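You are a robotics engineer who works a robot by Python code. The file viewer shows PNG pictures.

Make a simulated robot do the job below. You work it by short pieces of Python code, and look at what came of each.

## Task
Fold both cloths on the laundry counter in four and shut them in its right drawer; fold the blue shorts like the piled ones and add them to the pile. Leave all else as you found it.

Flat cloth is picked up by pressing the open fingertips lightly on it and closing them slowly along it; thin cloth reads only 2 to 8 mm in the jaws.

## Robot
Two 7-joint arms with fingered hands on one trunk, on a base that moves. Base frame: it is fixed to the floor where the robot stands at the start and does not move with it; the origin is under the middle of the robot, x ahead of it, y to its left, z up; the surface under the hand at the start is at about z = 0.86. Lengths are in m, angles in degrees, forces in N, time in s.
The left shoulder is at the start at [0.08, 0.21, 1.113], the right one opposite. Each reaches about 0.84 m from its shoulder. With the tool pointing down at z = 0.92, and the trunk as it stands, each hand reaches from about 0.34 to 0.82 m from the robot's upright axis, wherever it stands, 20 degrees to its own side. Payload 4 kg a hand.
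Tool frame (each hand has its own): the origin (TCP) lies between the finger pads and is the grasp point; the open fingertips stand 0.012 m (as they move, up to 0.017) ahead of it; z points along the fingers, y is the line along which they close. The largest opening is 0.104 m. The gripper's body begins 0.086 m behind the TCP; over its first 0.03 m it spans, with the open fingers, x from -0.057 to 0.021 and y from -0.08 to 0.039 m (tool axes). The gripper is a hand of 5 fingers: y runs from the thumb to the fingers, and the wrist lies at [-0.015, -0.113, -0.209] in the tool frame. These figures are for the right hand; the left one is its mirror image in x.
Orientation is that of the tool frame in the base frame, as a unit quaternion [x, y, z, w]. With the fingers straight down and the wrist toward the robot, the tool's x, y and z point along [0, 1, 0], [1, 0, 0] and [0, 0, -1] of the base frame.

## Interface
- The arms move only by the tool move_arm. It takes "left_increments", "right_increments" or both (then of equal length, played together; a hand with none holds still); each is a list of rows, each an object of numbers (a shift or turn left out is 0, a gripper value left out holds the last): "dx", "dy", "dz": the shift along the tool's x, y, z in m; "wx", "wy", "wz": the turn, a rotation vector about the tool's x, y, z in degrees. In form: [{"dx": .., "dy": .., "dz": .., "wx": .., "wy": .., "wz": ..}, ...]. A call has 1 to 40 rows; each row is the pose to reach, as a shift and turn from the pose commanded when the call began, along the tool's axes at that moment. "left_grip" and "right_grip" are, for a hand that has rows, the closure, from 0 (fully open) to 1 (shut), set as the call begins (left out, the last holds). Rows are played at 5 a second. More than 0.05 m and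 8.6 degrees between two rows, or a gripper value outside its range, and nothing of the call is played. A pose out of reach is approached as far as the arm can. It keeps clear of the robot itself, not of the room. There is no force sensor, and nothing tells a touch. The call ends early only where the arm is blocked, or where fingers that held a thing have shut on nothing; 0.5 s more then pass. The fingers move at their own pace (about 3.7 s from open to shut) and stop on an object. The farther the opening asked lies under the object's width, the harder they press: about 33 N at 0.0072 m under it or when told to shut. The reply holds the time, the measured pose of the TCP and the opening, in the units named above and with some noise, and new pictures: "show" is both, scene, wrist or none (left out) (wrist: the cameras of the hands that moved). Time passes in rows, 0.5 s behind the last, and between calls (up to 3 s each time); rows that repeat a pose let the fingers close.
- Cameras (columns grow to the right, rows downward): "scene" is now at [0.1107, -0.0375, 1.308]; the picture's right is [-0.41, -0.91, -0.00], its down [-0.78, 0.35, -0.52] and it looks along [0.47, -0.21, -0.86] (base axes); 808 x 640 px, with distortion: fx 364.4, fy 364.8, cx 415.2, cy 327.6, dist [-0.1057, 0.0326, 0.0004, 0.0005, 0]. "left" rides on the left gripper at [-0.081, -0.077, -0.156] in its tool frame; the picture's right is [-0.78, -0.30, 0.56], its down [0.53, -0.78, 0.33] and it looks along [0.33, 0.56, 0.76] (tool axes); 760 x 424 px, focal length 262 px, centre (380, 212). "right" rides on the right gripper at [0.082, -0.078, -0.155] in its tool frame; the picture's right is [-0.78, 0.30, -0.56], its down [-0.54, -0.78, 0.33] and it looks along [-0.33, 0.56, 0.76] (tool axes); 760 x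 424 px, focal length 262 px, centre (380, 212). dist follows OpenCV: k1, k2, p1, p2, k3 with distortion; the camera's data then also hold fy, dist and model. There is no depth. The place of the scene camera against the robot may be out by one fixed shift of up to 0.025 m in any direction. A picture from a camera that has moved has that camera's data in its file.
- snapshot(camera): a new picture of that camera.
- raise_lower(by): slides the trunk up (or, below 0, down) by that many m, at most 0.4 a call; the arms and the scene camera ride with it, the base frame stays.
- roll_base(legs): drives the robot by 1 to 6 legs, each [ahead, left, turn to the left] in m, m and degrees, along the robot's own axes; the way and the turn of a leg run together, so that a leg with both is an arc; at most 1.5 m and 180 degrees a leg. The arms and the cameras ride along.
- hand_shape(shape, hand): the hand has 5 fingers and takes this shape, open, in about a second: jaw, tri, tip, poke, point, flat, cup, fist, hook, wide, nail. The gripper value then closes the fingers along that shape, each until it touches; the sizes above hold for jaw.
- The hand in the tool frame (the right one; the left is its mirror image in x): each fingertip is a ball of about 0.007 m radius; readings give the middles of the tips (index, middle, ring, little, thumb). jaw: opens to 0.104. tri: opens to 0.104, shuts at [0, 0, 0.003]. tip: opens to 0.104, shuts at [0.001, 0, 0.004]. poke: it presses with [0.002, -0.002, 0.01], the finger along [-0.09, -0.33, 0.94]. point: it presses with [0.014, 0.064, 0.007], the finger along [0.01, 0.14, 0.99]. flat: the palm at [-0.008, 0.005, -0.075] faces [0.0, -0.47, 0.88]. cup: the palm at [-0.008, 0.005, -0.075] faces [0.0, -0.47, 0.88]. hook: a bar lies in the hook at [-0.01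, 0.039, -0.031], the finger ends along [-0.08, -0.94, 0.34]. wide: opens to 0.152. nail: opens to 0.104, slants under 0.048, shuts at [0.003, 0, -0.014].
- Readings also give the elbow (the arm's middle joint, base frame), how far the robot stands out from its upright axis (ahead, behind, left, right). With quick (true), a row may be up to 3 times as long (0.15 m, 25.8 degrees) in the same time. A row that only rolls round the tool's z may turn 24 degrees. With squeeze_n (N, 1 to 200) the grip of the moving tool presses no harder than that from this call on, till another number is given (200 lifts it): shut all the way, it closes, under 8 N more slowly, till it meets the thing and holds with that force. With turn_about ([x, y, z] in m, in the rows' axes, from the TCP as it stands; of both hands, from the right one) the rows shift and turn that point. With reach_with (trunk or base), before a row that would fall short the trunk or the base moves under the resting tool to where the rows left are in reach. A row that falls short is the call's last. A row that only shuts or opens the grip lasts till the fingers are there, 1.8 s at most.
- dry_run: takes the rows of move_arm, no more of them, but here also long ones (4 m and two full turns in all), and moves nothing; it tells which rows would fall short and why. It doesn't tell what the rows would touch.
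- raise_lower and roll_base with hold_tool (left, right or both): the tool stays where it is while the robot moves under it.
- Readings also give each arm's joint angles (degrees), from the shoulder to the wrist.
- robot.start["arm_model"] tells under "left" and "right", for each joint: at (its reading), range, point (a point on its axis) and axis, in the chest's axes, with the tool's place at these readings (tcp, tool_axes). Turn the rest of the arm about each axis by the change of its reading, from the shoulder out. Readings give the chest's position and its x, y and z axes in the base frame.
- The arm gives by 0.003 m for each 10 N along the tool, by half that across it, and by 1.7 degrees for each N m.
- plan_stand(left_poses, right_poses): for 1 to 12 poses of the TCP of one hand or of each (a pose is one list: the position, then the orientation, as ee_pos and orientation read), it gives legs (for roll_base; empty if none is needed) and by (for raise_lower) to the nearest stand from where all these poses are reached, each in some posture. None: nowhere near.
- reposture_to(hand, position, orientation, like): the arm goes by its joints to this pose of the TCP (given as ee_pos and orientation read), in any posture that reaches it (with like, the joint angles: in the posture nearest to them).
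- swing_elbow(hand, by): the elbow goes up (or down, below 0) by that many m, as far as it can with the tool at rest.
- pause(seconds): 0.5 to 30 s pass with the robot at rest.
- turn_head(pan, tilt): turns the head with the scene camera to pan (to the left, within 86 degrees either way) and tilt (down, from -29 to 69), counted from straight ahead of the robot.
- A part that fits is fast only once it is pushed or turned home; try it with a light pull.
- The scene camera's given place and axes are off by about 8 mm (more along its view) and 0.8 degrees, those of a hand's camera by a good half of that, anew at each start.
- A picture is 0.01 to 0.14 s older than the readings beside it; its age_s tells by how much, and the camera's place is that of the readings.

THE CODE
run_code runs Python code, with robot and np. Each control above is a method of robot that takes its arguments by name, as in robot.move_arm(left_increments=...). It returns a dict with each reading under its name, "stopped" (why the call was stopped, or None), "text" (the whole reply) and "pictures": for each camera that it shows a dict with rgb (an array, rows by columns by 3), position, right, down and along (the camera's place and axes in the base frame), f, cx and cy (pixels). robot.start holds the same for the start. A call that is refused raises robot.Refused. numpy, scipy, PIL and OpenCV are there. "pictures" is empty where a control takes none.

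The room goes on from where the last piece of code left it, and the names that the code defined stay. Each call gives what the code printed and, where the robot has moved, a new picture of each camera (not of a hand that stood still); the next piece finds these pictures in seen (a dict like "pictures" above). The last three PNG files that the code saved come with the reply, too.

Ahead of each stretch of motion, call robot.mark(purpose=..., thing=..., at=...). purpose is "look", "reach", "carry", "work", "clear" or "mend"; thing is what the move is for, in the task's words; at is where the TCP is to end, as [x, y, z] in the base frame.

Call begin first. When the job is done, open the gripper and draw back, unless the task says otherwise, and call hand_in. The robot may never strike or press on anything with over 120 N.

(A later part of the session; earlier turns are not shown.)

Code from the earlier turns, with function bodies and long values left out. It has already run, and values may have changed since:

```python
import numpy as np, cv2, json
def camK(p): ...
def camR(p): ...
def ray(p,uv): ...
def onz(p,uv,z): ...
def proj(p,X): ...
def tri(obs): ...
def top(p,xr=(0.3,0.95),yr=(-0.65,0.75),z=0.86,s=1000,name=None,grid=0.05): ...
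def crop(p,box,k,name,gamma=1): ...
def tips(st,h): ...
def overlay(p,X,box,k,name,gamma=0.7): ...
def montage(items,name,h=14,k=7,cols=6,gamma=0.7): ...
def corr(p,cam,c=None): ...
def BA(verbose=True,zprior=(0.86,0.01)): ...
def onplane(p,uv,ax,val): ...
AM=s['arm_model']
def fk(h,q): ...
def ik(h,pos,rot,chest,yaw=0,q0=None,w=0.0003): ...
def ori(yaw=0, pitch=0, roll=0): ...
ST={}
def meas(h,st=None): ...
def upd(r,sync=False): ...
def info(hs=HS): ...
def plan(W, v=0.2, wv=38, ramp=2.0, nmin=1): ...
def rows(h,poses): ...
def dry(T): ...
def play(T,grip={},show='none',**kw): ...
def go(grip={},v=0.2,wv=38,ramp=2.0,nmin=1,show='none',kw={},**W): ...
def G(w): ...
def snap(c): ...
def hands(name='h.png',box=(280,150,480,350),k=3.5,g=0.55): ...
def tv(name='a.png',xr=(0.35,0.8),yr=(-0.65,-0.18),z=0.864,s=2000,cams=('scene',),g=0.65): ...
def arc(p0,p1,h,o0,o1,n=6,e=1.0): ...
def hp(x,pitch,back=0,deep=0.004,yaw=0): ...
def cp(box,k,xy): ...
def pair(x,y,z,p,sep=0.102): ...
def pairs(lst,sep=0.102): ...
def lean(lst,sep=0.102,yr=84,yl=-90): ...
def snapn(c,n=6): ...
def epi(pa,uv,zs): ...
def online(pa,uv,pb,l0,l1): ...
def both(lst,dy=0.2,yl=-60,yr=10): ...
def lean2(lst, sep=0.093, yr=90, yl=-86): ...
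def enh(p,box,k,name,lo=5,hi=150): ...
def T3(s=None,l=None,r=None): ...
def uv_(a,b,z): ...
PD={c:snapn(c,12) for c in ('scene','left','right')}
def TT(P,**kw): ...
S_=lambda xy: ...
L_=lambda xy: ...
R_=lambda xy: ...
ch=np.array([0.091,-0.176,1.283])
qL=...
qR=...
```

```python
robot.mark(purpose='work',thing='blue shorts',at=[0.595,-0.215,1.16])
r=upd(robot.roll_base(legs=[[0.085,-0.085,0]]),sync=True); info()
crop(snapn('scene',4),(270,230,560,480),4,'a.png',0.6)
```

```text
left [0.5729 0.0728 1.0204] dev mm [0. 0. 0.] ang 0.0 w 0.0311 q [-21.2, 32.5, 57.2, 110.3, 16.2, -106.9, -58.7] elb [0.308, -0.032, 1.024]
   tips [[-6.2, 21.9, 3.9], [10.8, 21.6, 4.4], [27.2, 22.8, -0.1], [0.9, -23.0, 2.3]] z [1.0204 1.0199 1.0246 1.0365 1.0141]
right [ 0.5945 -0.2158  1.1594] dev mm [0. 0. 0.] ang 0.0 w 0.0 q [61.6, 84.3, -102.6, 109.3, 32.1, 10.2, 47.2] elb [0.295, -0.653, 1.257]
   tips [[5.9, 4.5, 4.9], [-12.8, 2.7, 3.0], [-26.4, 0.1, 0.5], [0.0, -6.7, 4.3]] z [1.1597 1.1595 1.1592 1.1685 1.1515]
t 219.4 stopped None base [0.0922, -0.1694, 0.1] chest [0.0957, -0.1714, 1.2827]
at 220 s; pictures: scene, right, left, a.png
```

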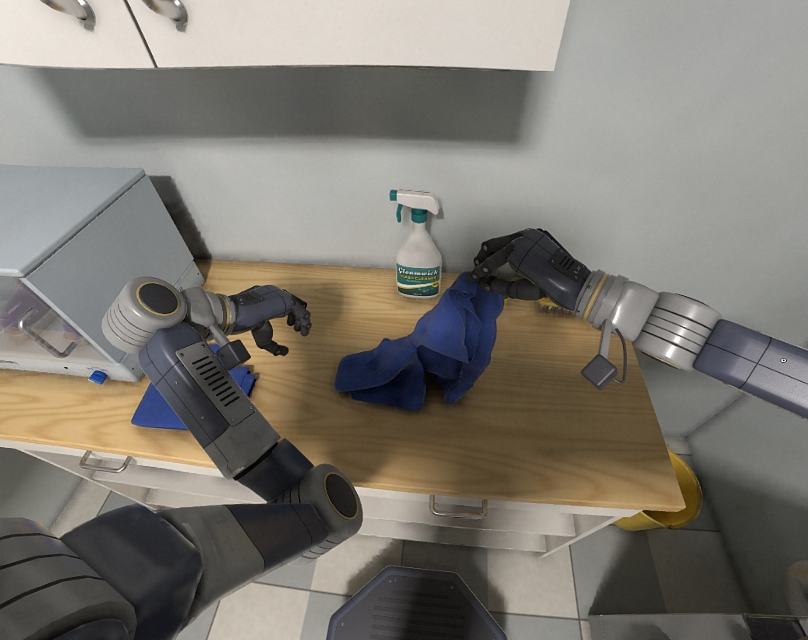

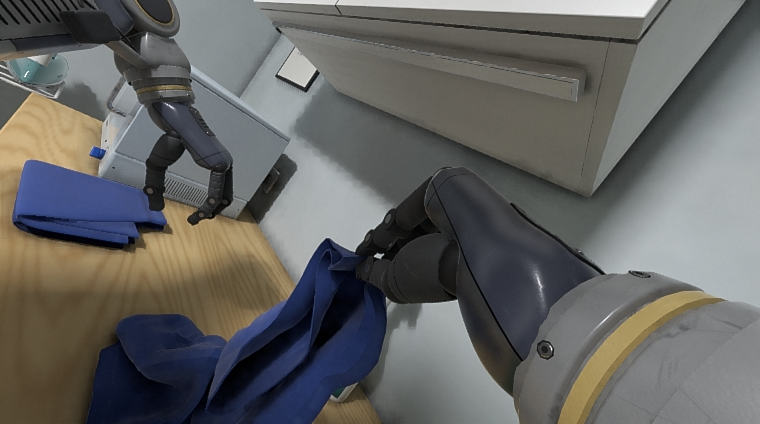

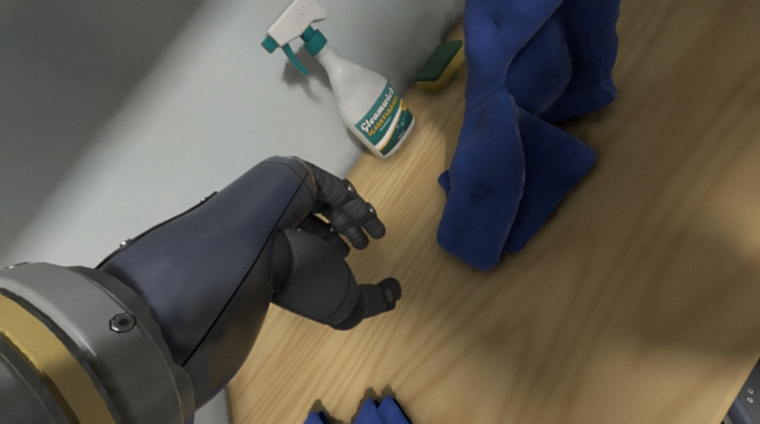

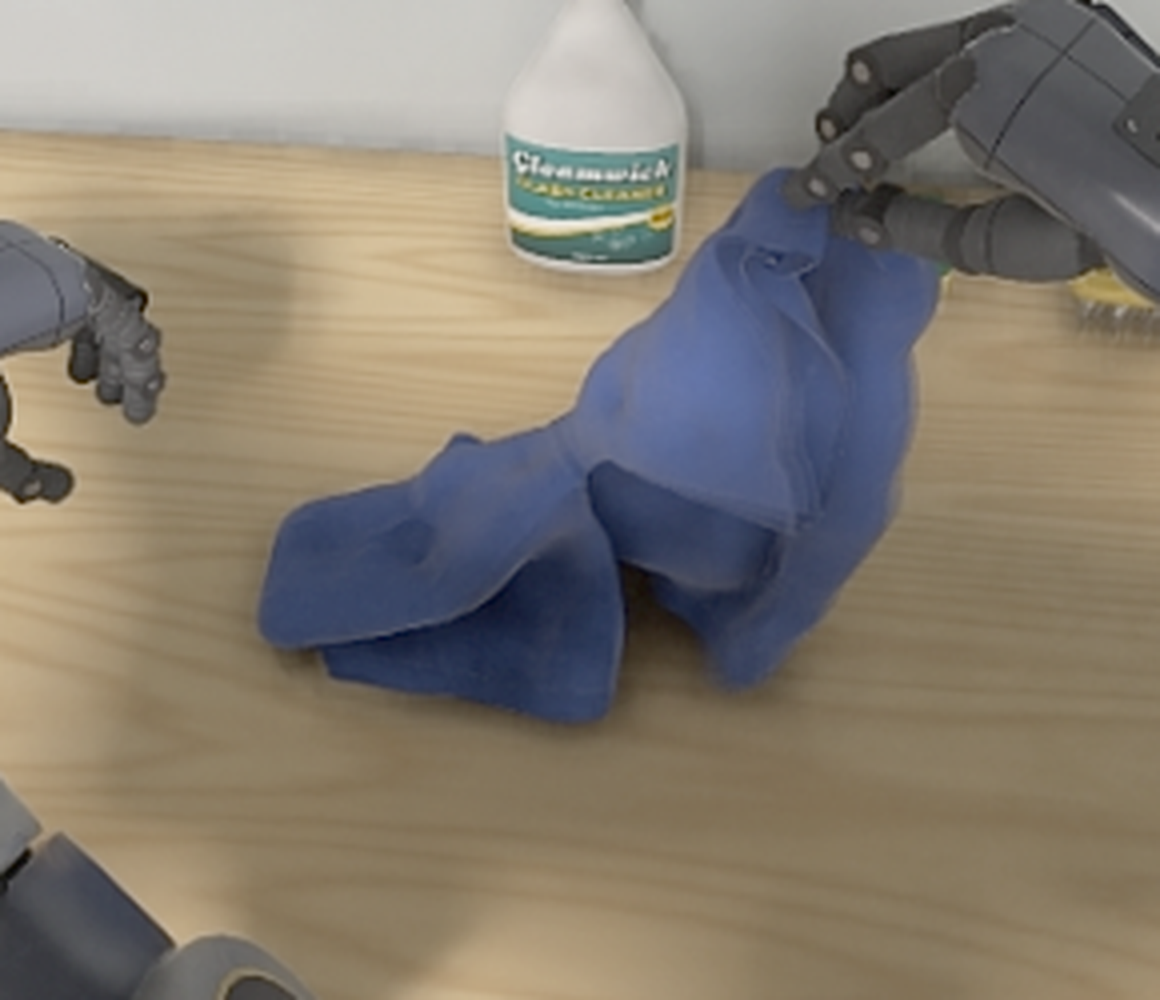

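```python
import time
PE={c:snapn(c,8) for c in ('scene','left','right')}
enh(PE['scene'],(325,260,515,425),6,'a.png',15,130)
enh(PE['left'],(425,0,635,280),4,'b.png',5,110)
print('W1',TT(PE,scene=((270,230),4,(738,686)),left=((0,0),1,(613,99))))
print('W2',TT(PE,scene=((270,230),4,(460,436)),left=((0,0),1,(439,176))))
```

```text
W1 (array([ 0.559, -0.208,  0.875]), array([2., 2.]))
W2 (array([ 0.695, -0.057,  0.884]), array([1.1, 1.1]))
at 222 s; pictures: a.png, b.png
```

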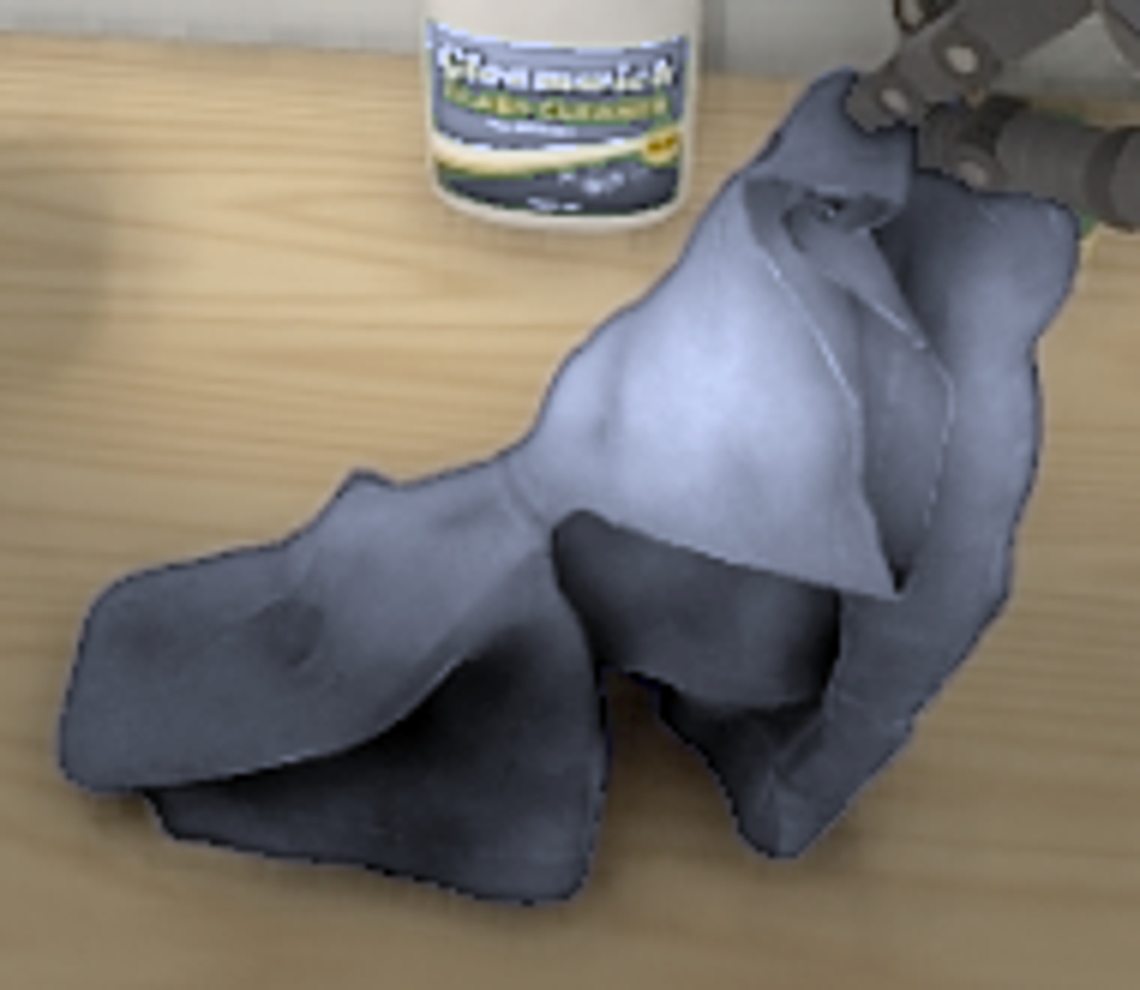

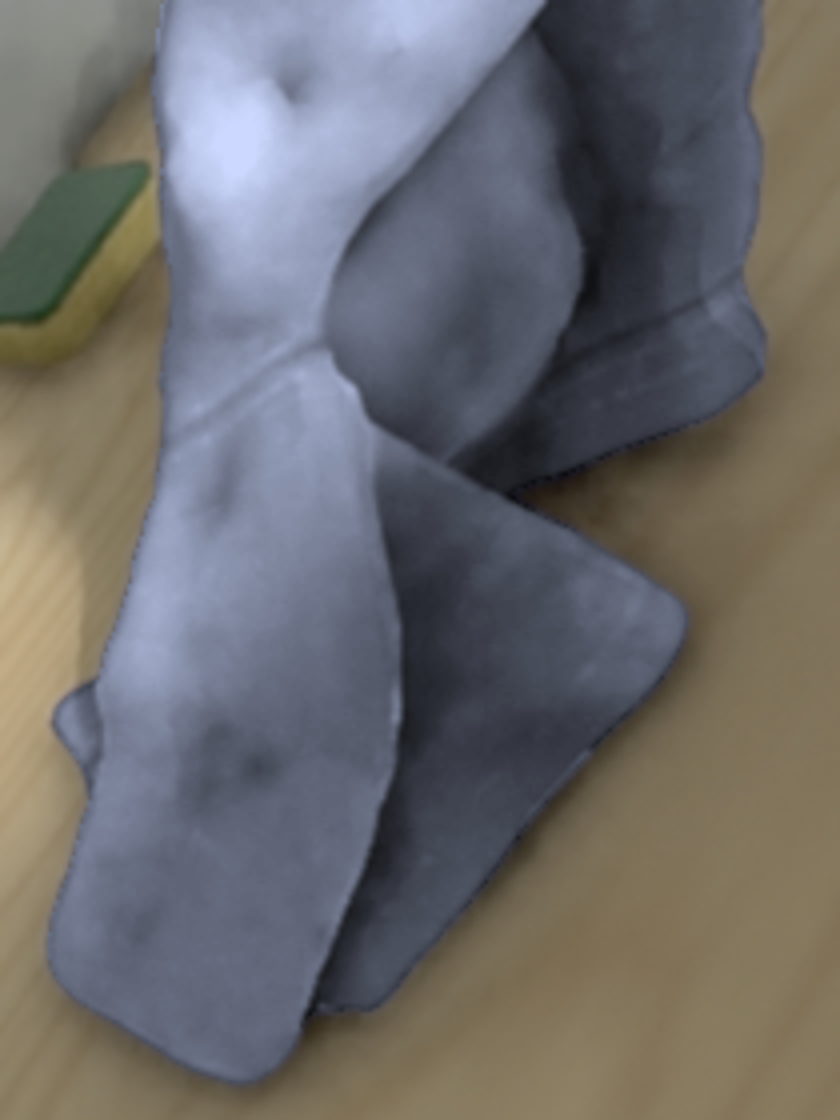

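```python
T=plan({'right':[([0.66,-0.265,1.18],ori(60,45)),([0.715,-0.29,1.17],ori(62,42))]},v=0.12)
d=dry(T)
if 'every row is in reach' in d['text']:
    robot.mark(purpose='work',thing='blue shorts',at=[0.715,-0.29,1.17])
    play(T); info(['right'])
    PE={c:snapn(c,6) for c in ('scene','left','right')}
    enh(PE['scene'],(340,200,560,410),5,'a.png',15,130)
    enh(PE['left'],(400,0,640,260),4,'b.png',5,110)
```

```text
9 rows; dry: every row is in reach
right fingertips at the last pose, as now bent (base frame): [[0.712, -0.28, 1.17], [0.728, -0.291, 1.17], [0.738, -0.302, 1.171], [0.748, -0.315, 1.182], [0.713, -0.291, 1.163]]
right [ 0.7149 -0.2897  1.1702] dev mm [-0.1  0.3  0.2] ang 0.2 w 0.0 q [47.4, 99.2, -109.9, 71.6, 16.6, 40.6, 78.6] elb [0.356, -0.611, 1.338]
   tips [[5.9, 4.5, 4.9], [-13.1, 1.8, 3.2], [-26.4, 0.1, 0.5], [0.0, -6.7, 4.3]] z [1.1696 1.169  1.1699 1.1804 1.1625]
t 224.9 stopped None base [0.0921, -0.1693, 0.1] chest [0.0952, -0.1709, 1.2831]
at 226 s; pictures: scene, right, a.png, b.png
```

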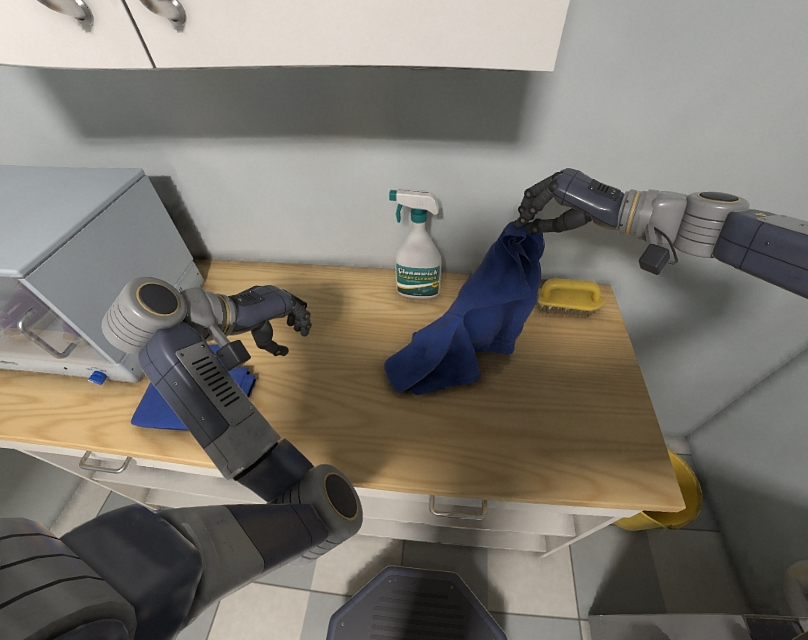

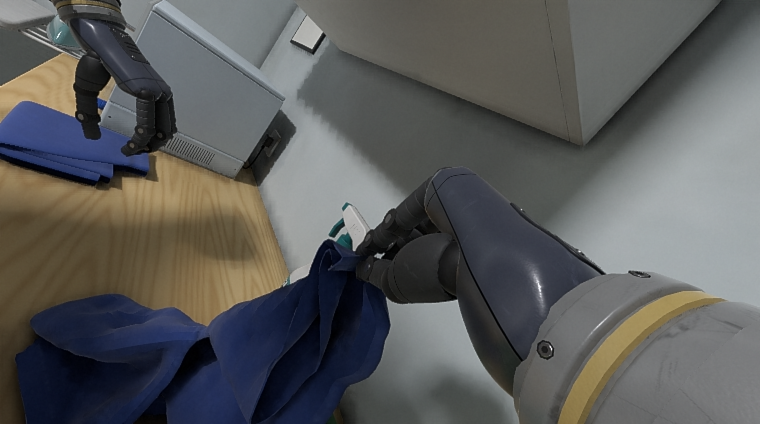

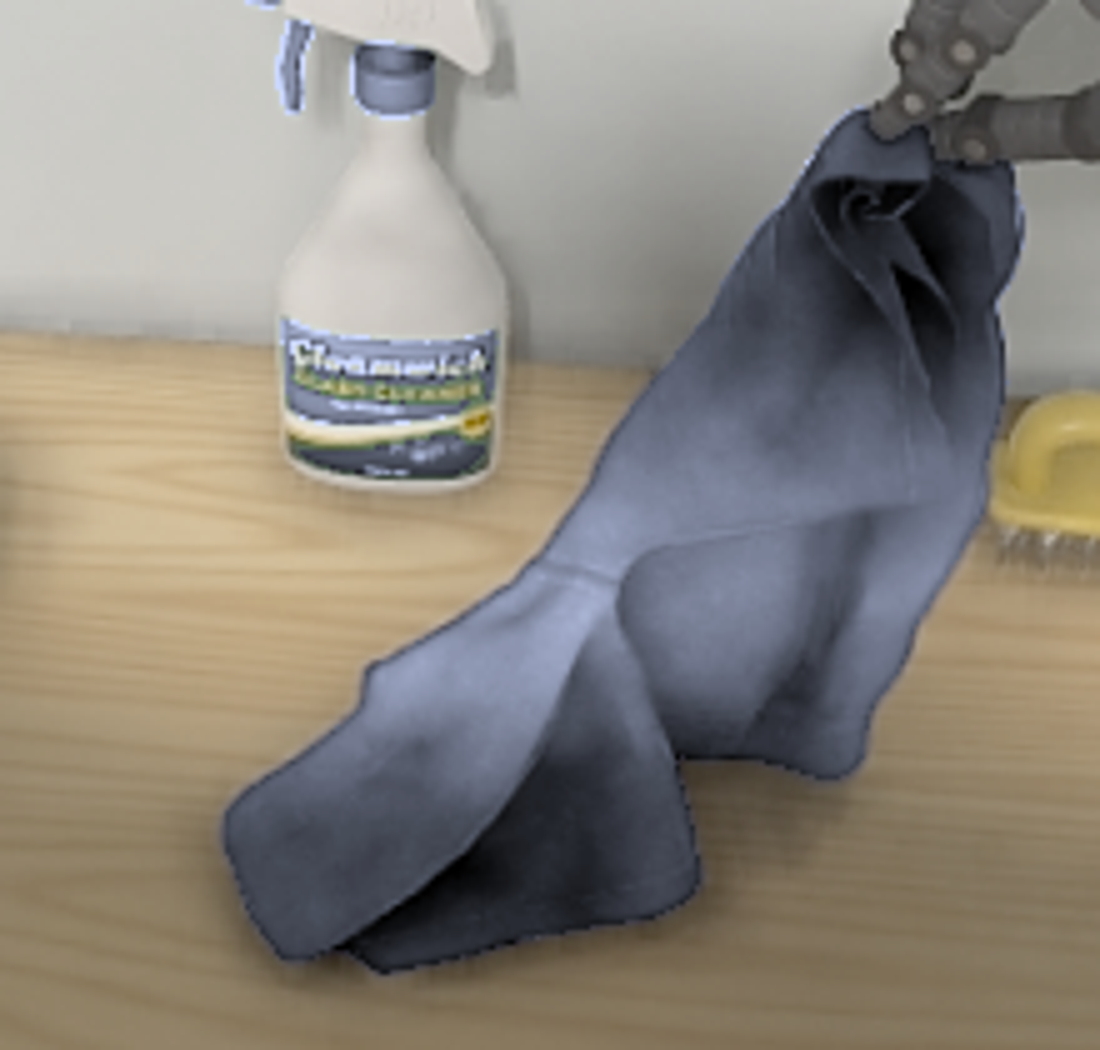

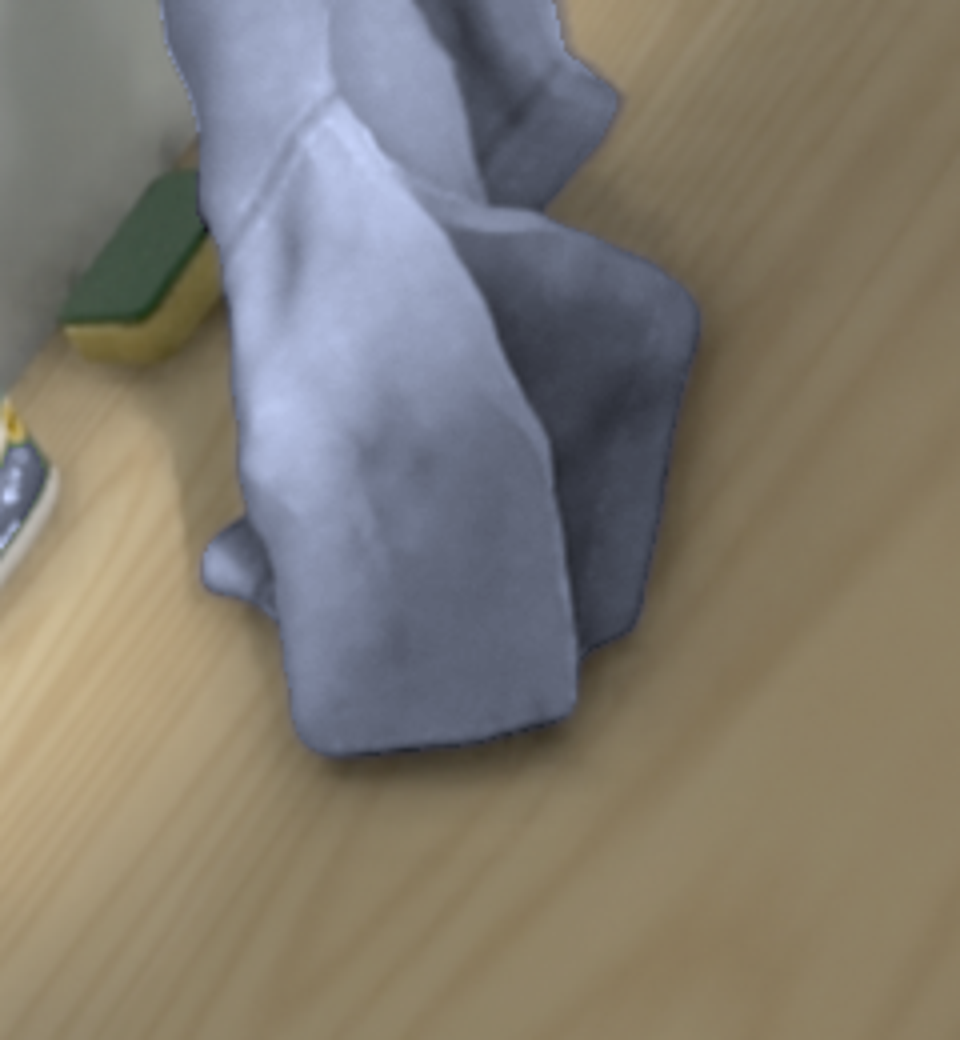

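```python
S_=lambda xy:((340,200),5,xy); L_=lambda xy:((400,0),4,xy)
print('W1',TT(PE,scene=S_((852,772)),left=L_((620,98))))
print('W1st',TT(PE,scene=S_((868,722)),left=L_((567,57))))
print('crotch',TT(PE,scene=S_((620,585)),left=L_((335,95))))
print('W2',TT(PE,scene=S_((368,668)),left=L_((205,565))))
print('inner2',TT(PE,scene=S_((697,895)),left=L_((697,310))))
print('outer2',TT(PE,scene=S_((385,972)),left=L_((635,630))))
```

```text
W1 (array([ 0.67 , -0.319,  0.893]), array([0.3, 0.3]))
W1st (array([ 0.686, -0.324,  0.907]), array([1.6, 1.6]))
crotch (array([ 0.683, -0.215,  0.983]), array([0.8, 0.8]))
W2 (array([ 0.716, -0.116,  0.883]), array([0.8, 0.8]))
inner2 (array([ 0.624, -0.259,  0.859]), array([2.9, 2.9]))
outer2 (array([ 0.58 , -0.135,  0.859]), array([0.7, 0.7]))
at 226 s; pictures: none, as the robot has not moved
```

```python
T=plan({'right':[([0.70,-0.293,1.14],ori(62,41)),([0.63,-0.30,1.123],ori(64,38)),([0.55,-0.305,1.088],ori(67,34))]},v=0.11)
d=dry(T)
if 'every row is in reach' in d['text']:
    robot.mark(purpose='work',thing='blue shorts',at=[0.46,-0.31,1.02])
    play(T); info(['right'])
    PE={c:snapn(c,6) for c in ('scene','left','right')}
    enh(PE['scene'],(350,270,570,450),5,'a.png',15,130)
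    enh(PE['left'],(430,0,690,260),4,'b.png',5,110)
```

```text
11 rows; dry: every row is in reach
right fingertips at the last pose, as now bent (base frame): [[0.547, -0.296, 1.087], [0.563, -0.306, 1.087], [0.574, -0.315, 1.089], [0.586, -0.326, 1.1], [0.548, -0.308, 1.081]]
right [ 0.5494 -0.3046  1.0885] dev mm [-0.6  0.4  0.5] ang 0.2 w 0.0 q [68.3, 98.5, -115.8, 103.1, 9.6, 33.3, 69.1] elb [0.262, -0.662, 1.336]
   tips [[5.9, 4.5, 4.9], [-13.1, 1.8, 3.2], [-26.4, 0.1, 0.5], [0.5, -5.6, 3.6]] z [1.087  1.0869 1.0881 1.0994 1.0824]
t 229.7 stopped None base [0.0921, -0.1693, 0.1] chest [0.0946, -0.1711, 1.2831]
at 230 s; pictures: scene, right, a.png, b.png
```

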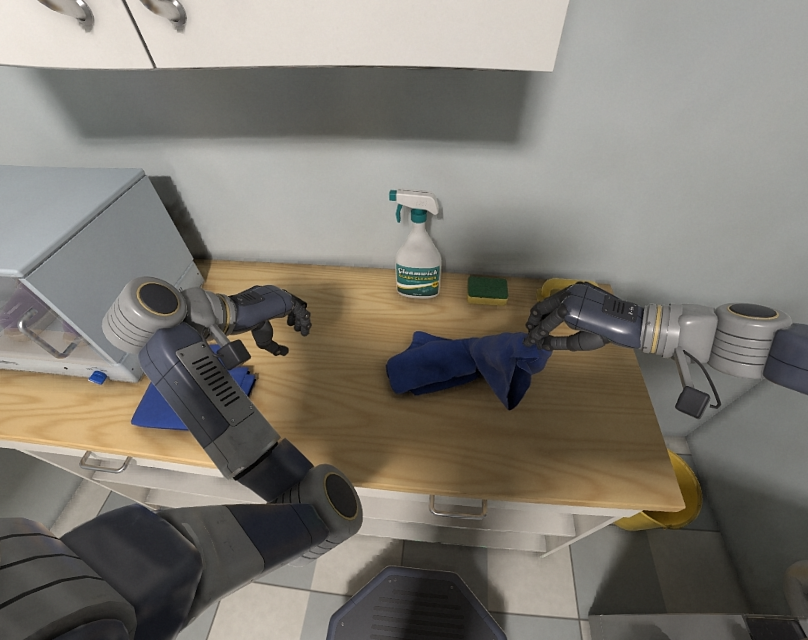

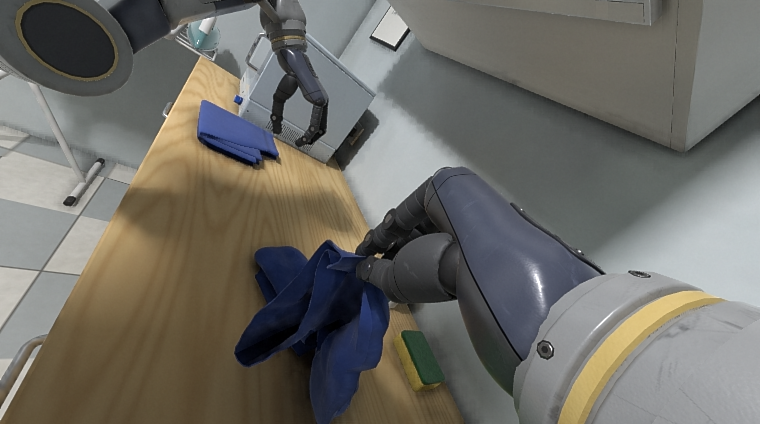

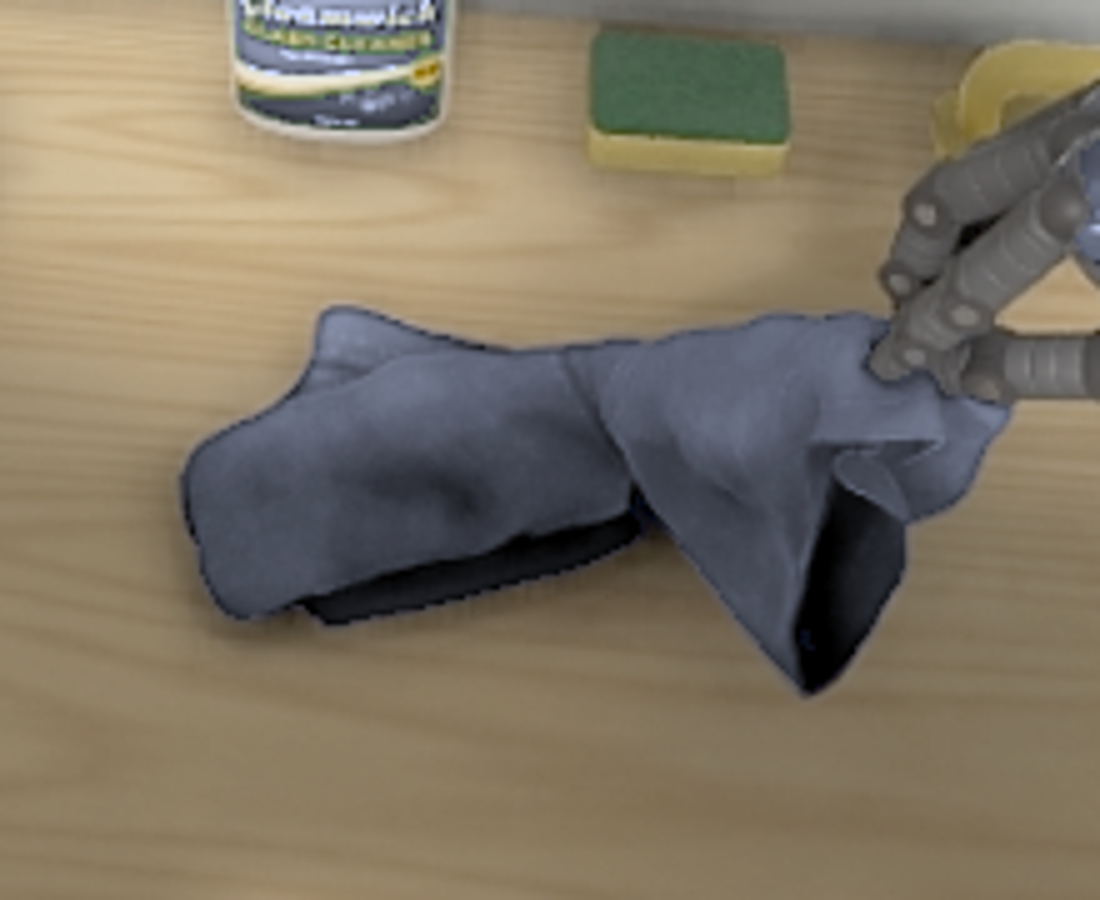

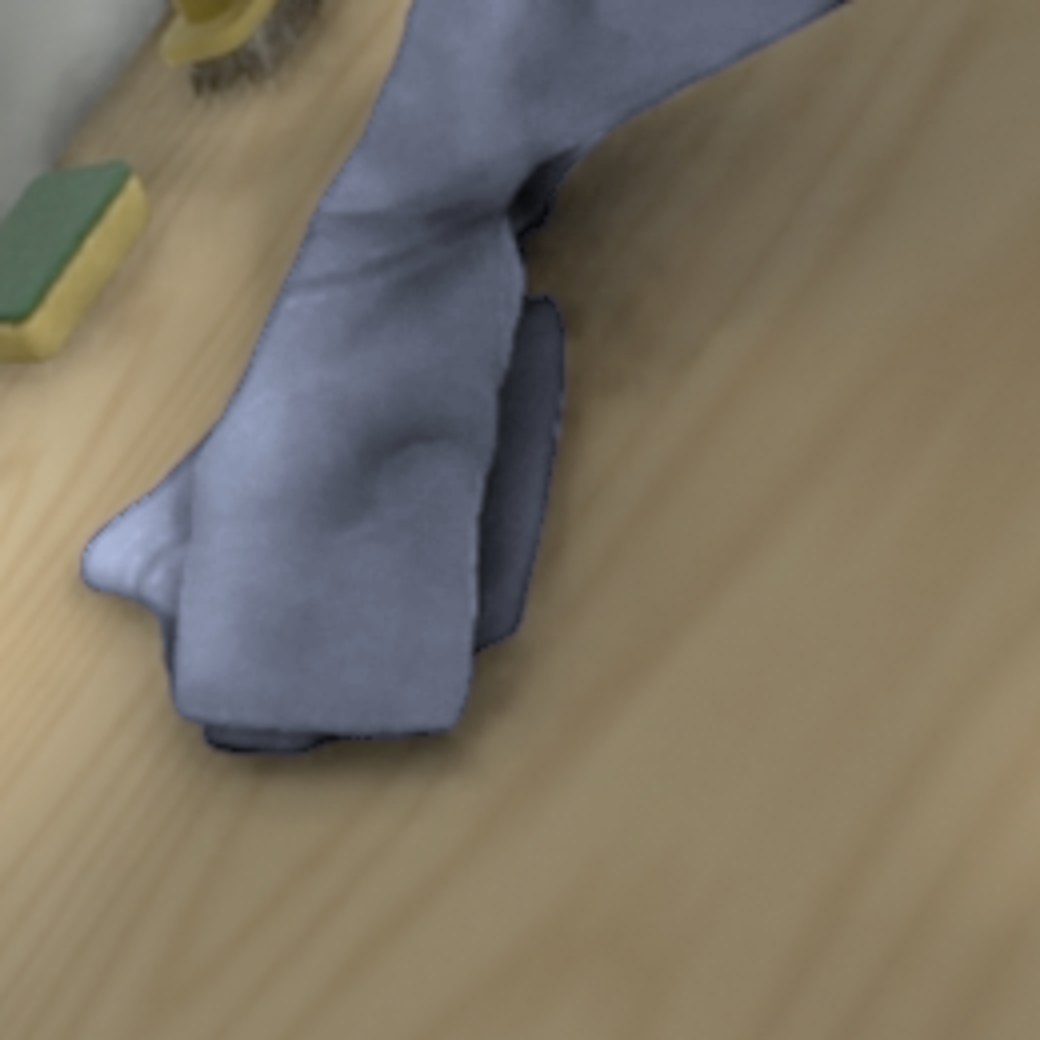

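```python
PE['right']=snapn('right',10)
crop(PE['right'],(220,225,450,424),5,'a.png',0.5)
for uv in [(322,422),(310,395),(335,415),(350,400)]:
    print(uv,onz(PE['right'],uv,0.866).round(3),onz(PE['right'],uv,0.90).round(3))
print(PE['right']['position'])
```

```text
(322, 422) [ 0.65  -0.335  0.866] [ 0.625 -0.344  0.9  ]
(310, 395) [ 0.64  -0.306  0.866] [ 0.616 -0.318  0.9  ]
(335, 415) [ 0.67  -0.332  0.866] [ 0.643 -0.341  0.9  ]
(350, 400) [ 0.699 -0.319  0.866] [ 0.669 -0.33   0.9  ]
[ 0.4172 -0.4163  1.1789]
at 230 s; pictures: a.png
```

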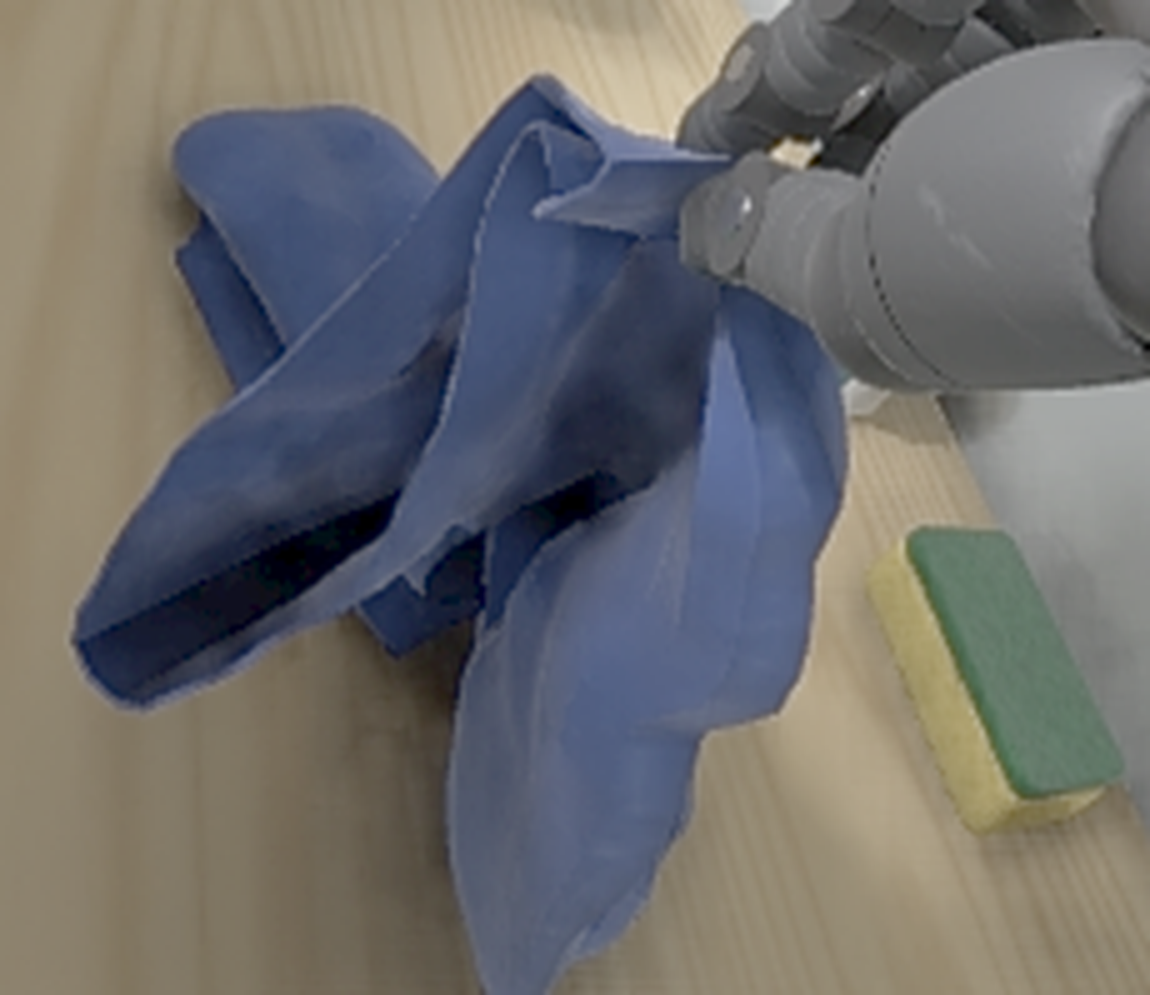

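```python
oL=ori(-65,10)
T=plan({'right':[([0.48,-0.32,1.04],ori(70,31)),([0.425,-0.335,0.995],ori(72,28))],'left':[([0.61,-0.10,1.03],ori(-48,10)),([0.635,-0.255,0.985],oL)]},v=0.17)
d=dry(T)
print(ik('left',(0.635,-0.335,0.875),oL,np.array(ST['chest position']),q0=ST['left_joint angles']))
```

```text
13 rows; dry: every row is in reach
left fingertips at the last pose, as now bent (base frame): [[0.639, -0.277, 0.986], [0.654, -0.27, 0.986], [0.67, -0.263, 0.99], [0.683, -0.256, 1.002], [0.626, -0.234, 0.979]]
right fingertips at the last pose, as now bent (base frame): [[0.421, -0.326, 0.993], [0.438, -0.336, 0.994], [0.45, -0.343, 0.995], [0.463, -0.352, 1.008], [0.424, -0.338, 0.989]]
(array([-48.7244,  44.5598,  43.5976,  50.9605,  10.9139, -58.8404, -61.2747]), np.float64(2.8264668105479417e-05), np.float64(0.0018290271369127487), array([[ 0.1726,  0.0406,  1.353 ],
       [ 0.1728,  0.0405,  1.283 ],
       [ 0.2145, -0.007 ,  1.219 ],
       [ 0.2948, -0.1194,  1.0595],
       [ 0.3904, -0.1373,  1.072 ],
       [ 0.586 , -0.1944,  1.0613],
       [ 0.6076, -0.2408,  1.0136]]))
at 230 s; pictures: scene
```

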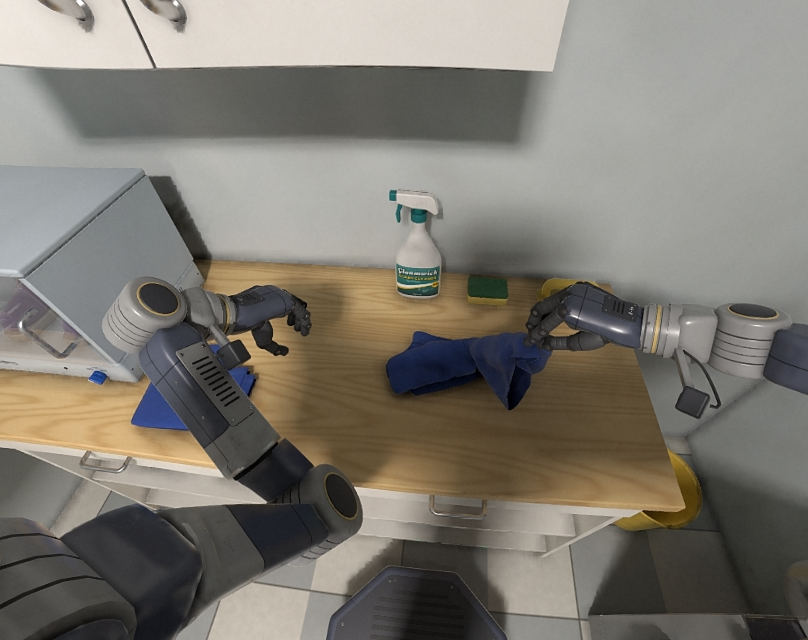

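```python
robot.mark(purpose='reach',thing='blue shorts',at=[0.635,-0.33,0.877])
play(T,grip={'left':G(0.044)}); info()
PE={c:snapn(c,6) for c in ('scene','left','right')}
crop(PE['left'],(300,60,640,400),3.3,'a.png',0.5)
crop(PE['right'],(250,150,520,424),4,'b.png',0.5)
```

```text
left [ 0.6349 -0.2544  0.9856] dev mm [-0.1  0.6  0.6] ang 0.3 w 0.044 q [-43.2, 43.5, 38.4, 75.3, 13.0, -83.9, -56.1] elb [0.306, -0.104, 1.055]
   tips [[-6.5, 29.1, 4.4], [11.2, 28.6, 3.7], [28.0, 30.3, 0.3], [0.3, -29.7, 3.5]] z [0.9863 0.987  0.9907 1.0033 0.977 ]
right [ 0.4244 -0.3351  0.9955] dev mm [-0.6 -0.1  0.5] ang 0.3 w 0.0 q [82.2, 93.6, -131.9, 113.5, -1.8, 33.9, 55.9] elb [0.195, -0.679, 1.315]
   tips [[5.9, 4.5, 4.9], [-13.1, 1.8, 3.2], [-26.4, 0.1, 0.5], [-0.1, -6.0, 3.2]] z [0.9933 0.9935 0.995  1.0068 0.9899]
t 233.8 stopped None base [0.0921, -0.1693, 0.1] chest [0.0944, -0.172, 1.2829]
at 234 s; pictures: scene, right, left, a.png, b.png
```

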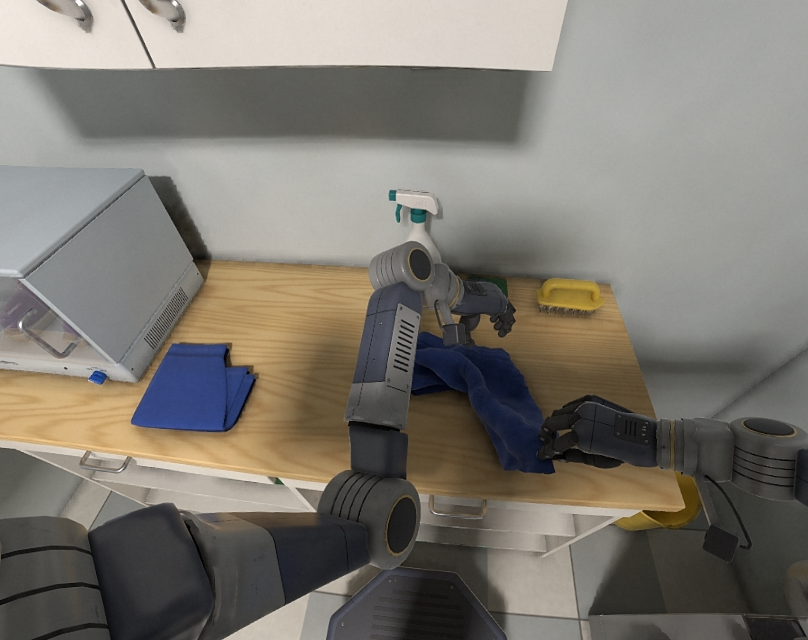

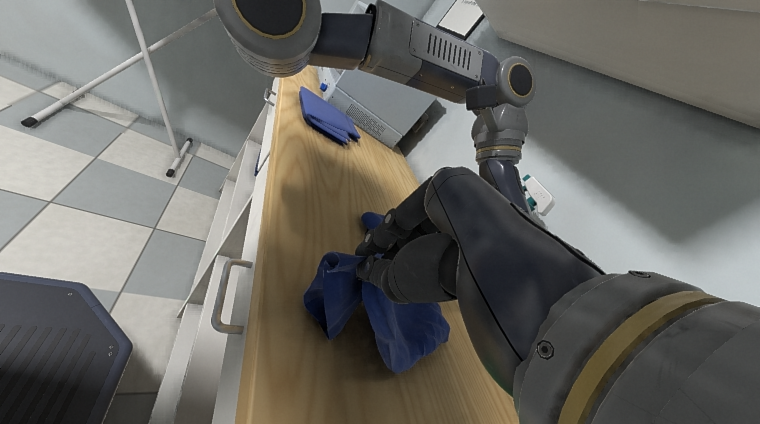

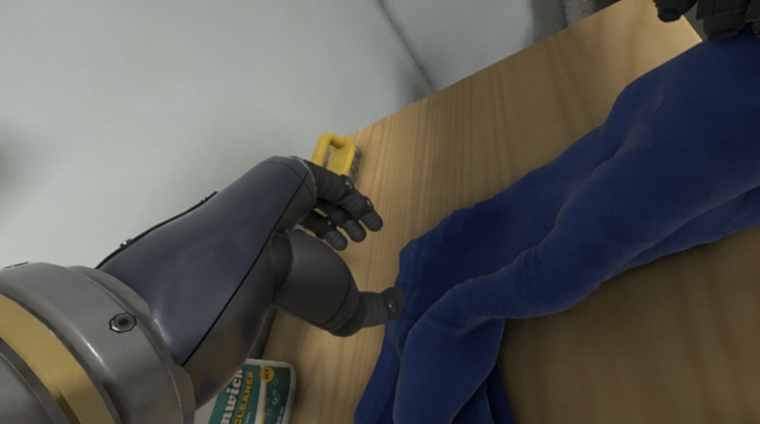

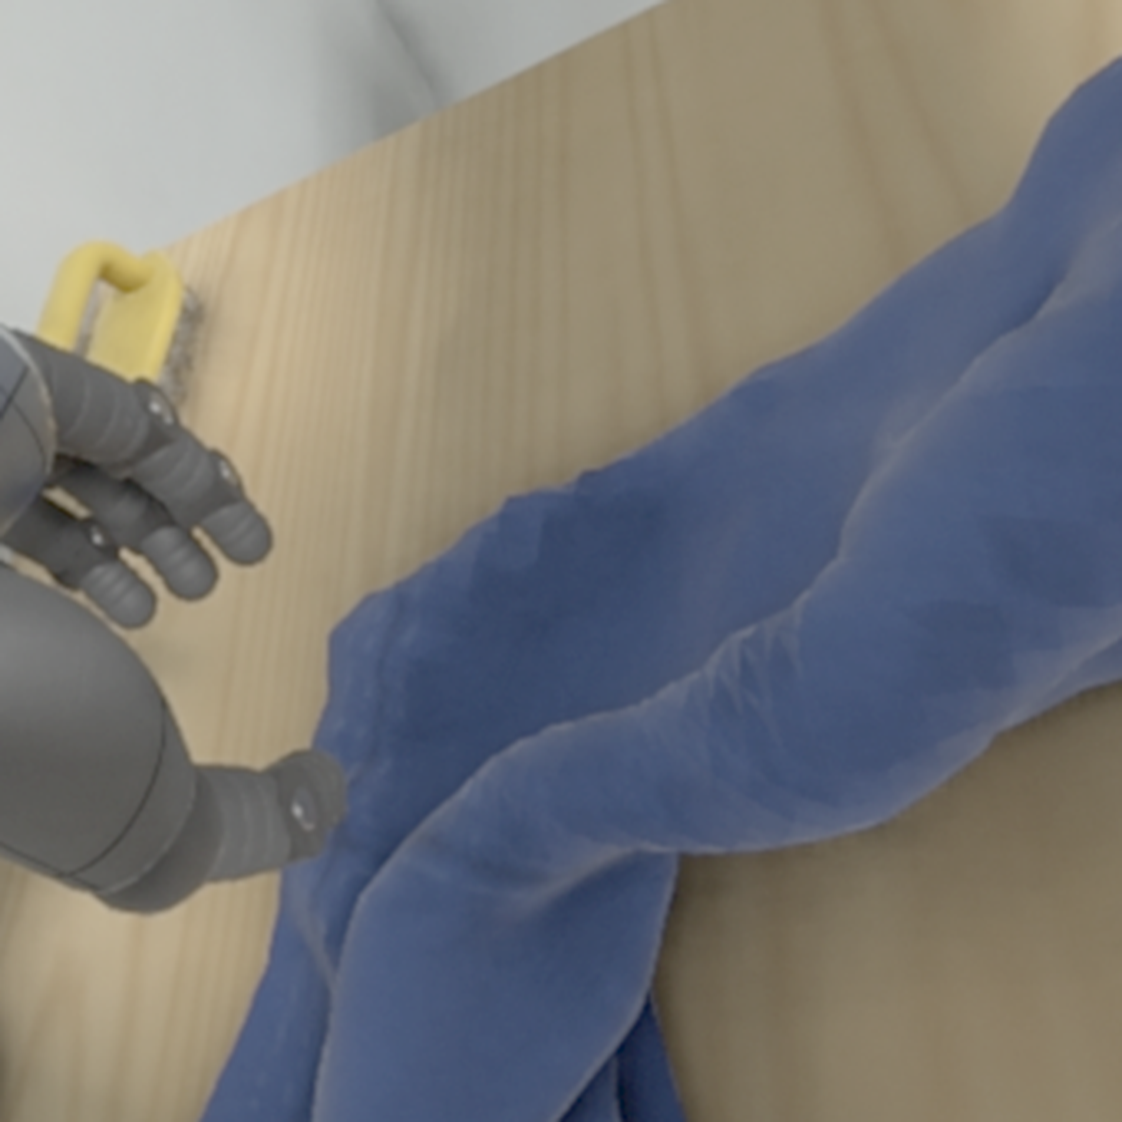

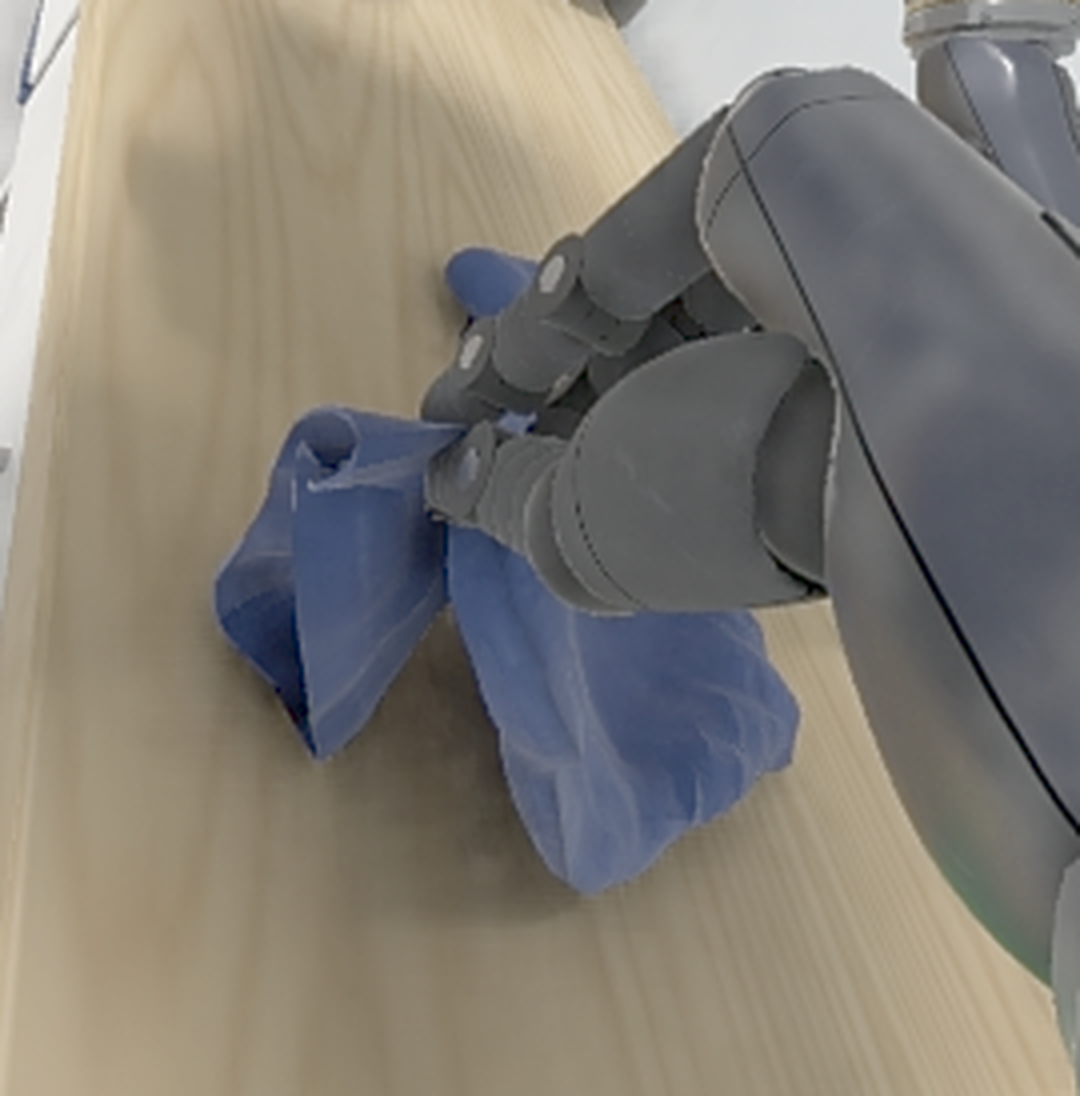

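```python
PE={c:snapn(c,12) for c in ('scene','left','right')}
L_=lambda xy:((300,60),3.3,xy); R_=lambda xy:((250,150),4,xy)
print('W1',TT(PE,left=L_((330,637)),right=R_((800,715))))
print('W1b',TT(PE,left=L_((368,595)),right=R_((790,765))))
print('bump',TT(PE,left=L_((507,498)),right=R_((695,823))))
print('bump2',TT(PE,left=L_((760,372)),right=R_((588,893))))
for xy in [(330,637),(368,595),(328,700),(282,880),(205,1115),(390,860),(500,755),(400,740)]:
    print(xy,onz(PE['left'],cp((300,60),3.3,xy),0.868).round(3),onz(PE['left'],cp((300,60),3.3,xy),0.89).round(3))
enh(PE['left'],(370,180,530,340),7,'a.png',25,90)
enh(PE['right'],(370,280,470,385),9,'b.png',25,110)
enh(PE['scene'],(410,320,570,480),6,'c.png',15,110)
```

```text
W1 (array([ 0.69 , -0.305,  0.882]), array([0.3, 0.3]))
W1b (array([ 0.68 , -0.322,  0.876]), array([0., 0.]))
bump (array([ 0.622, -0.346,  0.875]), array([6.6, 6.6]))
bump2 (array([ 0.544, -0.37 ,  0.885]), array([1.5, 1.5]))
(330, 637) [ 0.7   -0.311  0.868] [ 0.685 -0.301  0.89 ]
(368, 595) [ 0.685 -0.326  0.868] [ 0.671 -0.315  0.89 ]
(328, 700) [ 0.698 -0.287  0.868] [ 0.682 -0.279  0.89 ]
(282, 880) [ 0.709 -0.225  0.868] [ 0.692 -0.223  0.89 ]
(205, 1115) [ 0.727 -0.156  0.868] [ 0.709 -0.16   0.89 ]
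(390, 860) [ 0.668 -0.234  0.868] [ 0.655 -0.23   0.89 ]
(500, 755) [ 0.632 -0.266  0.868] [ 0.622 -0.26   0.89 ]
(400, 740) [ 0.667 -0.271  0.868] [ 0.654 -0.265  0.89 ]
at 234 s; pictures: a.png, b.png, c.png
```

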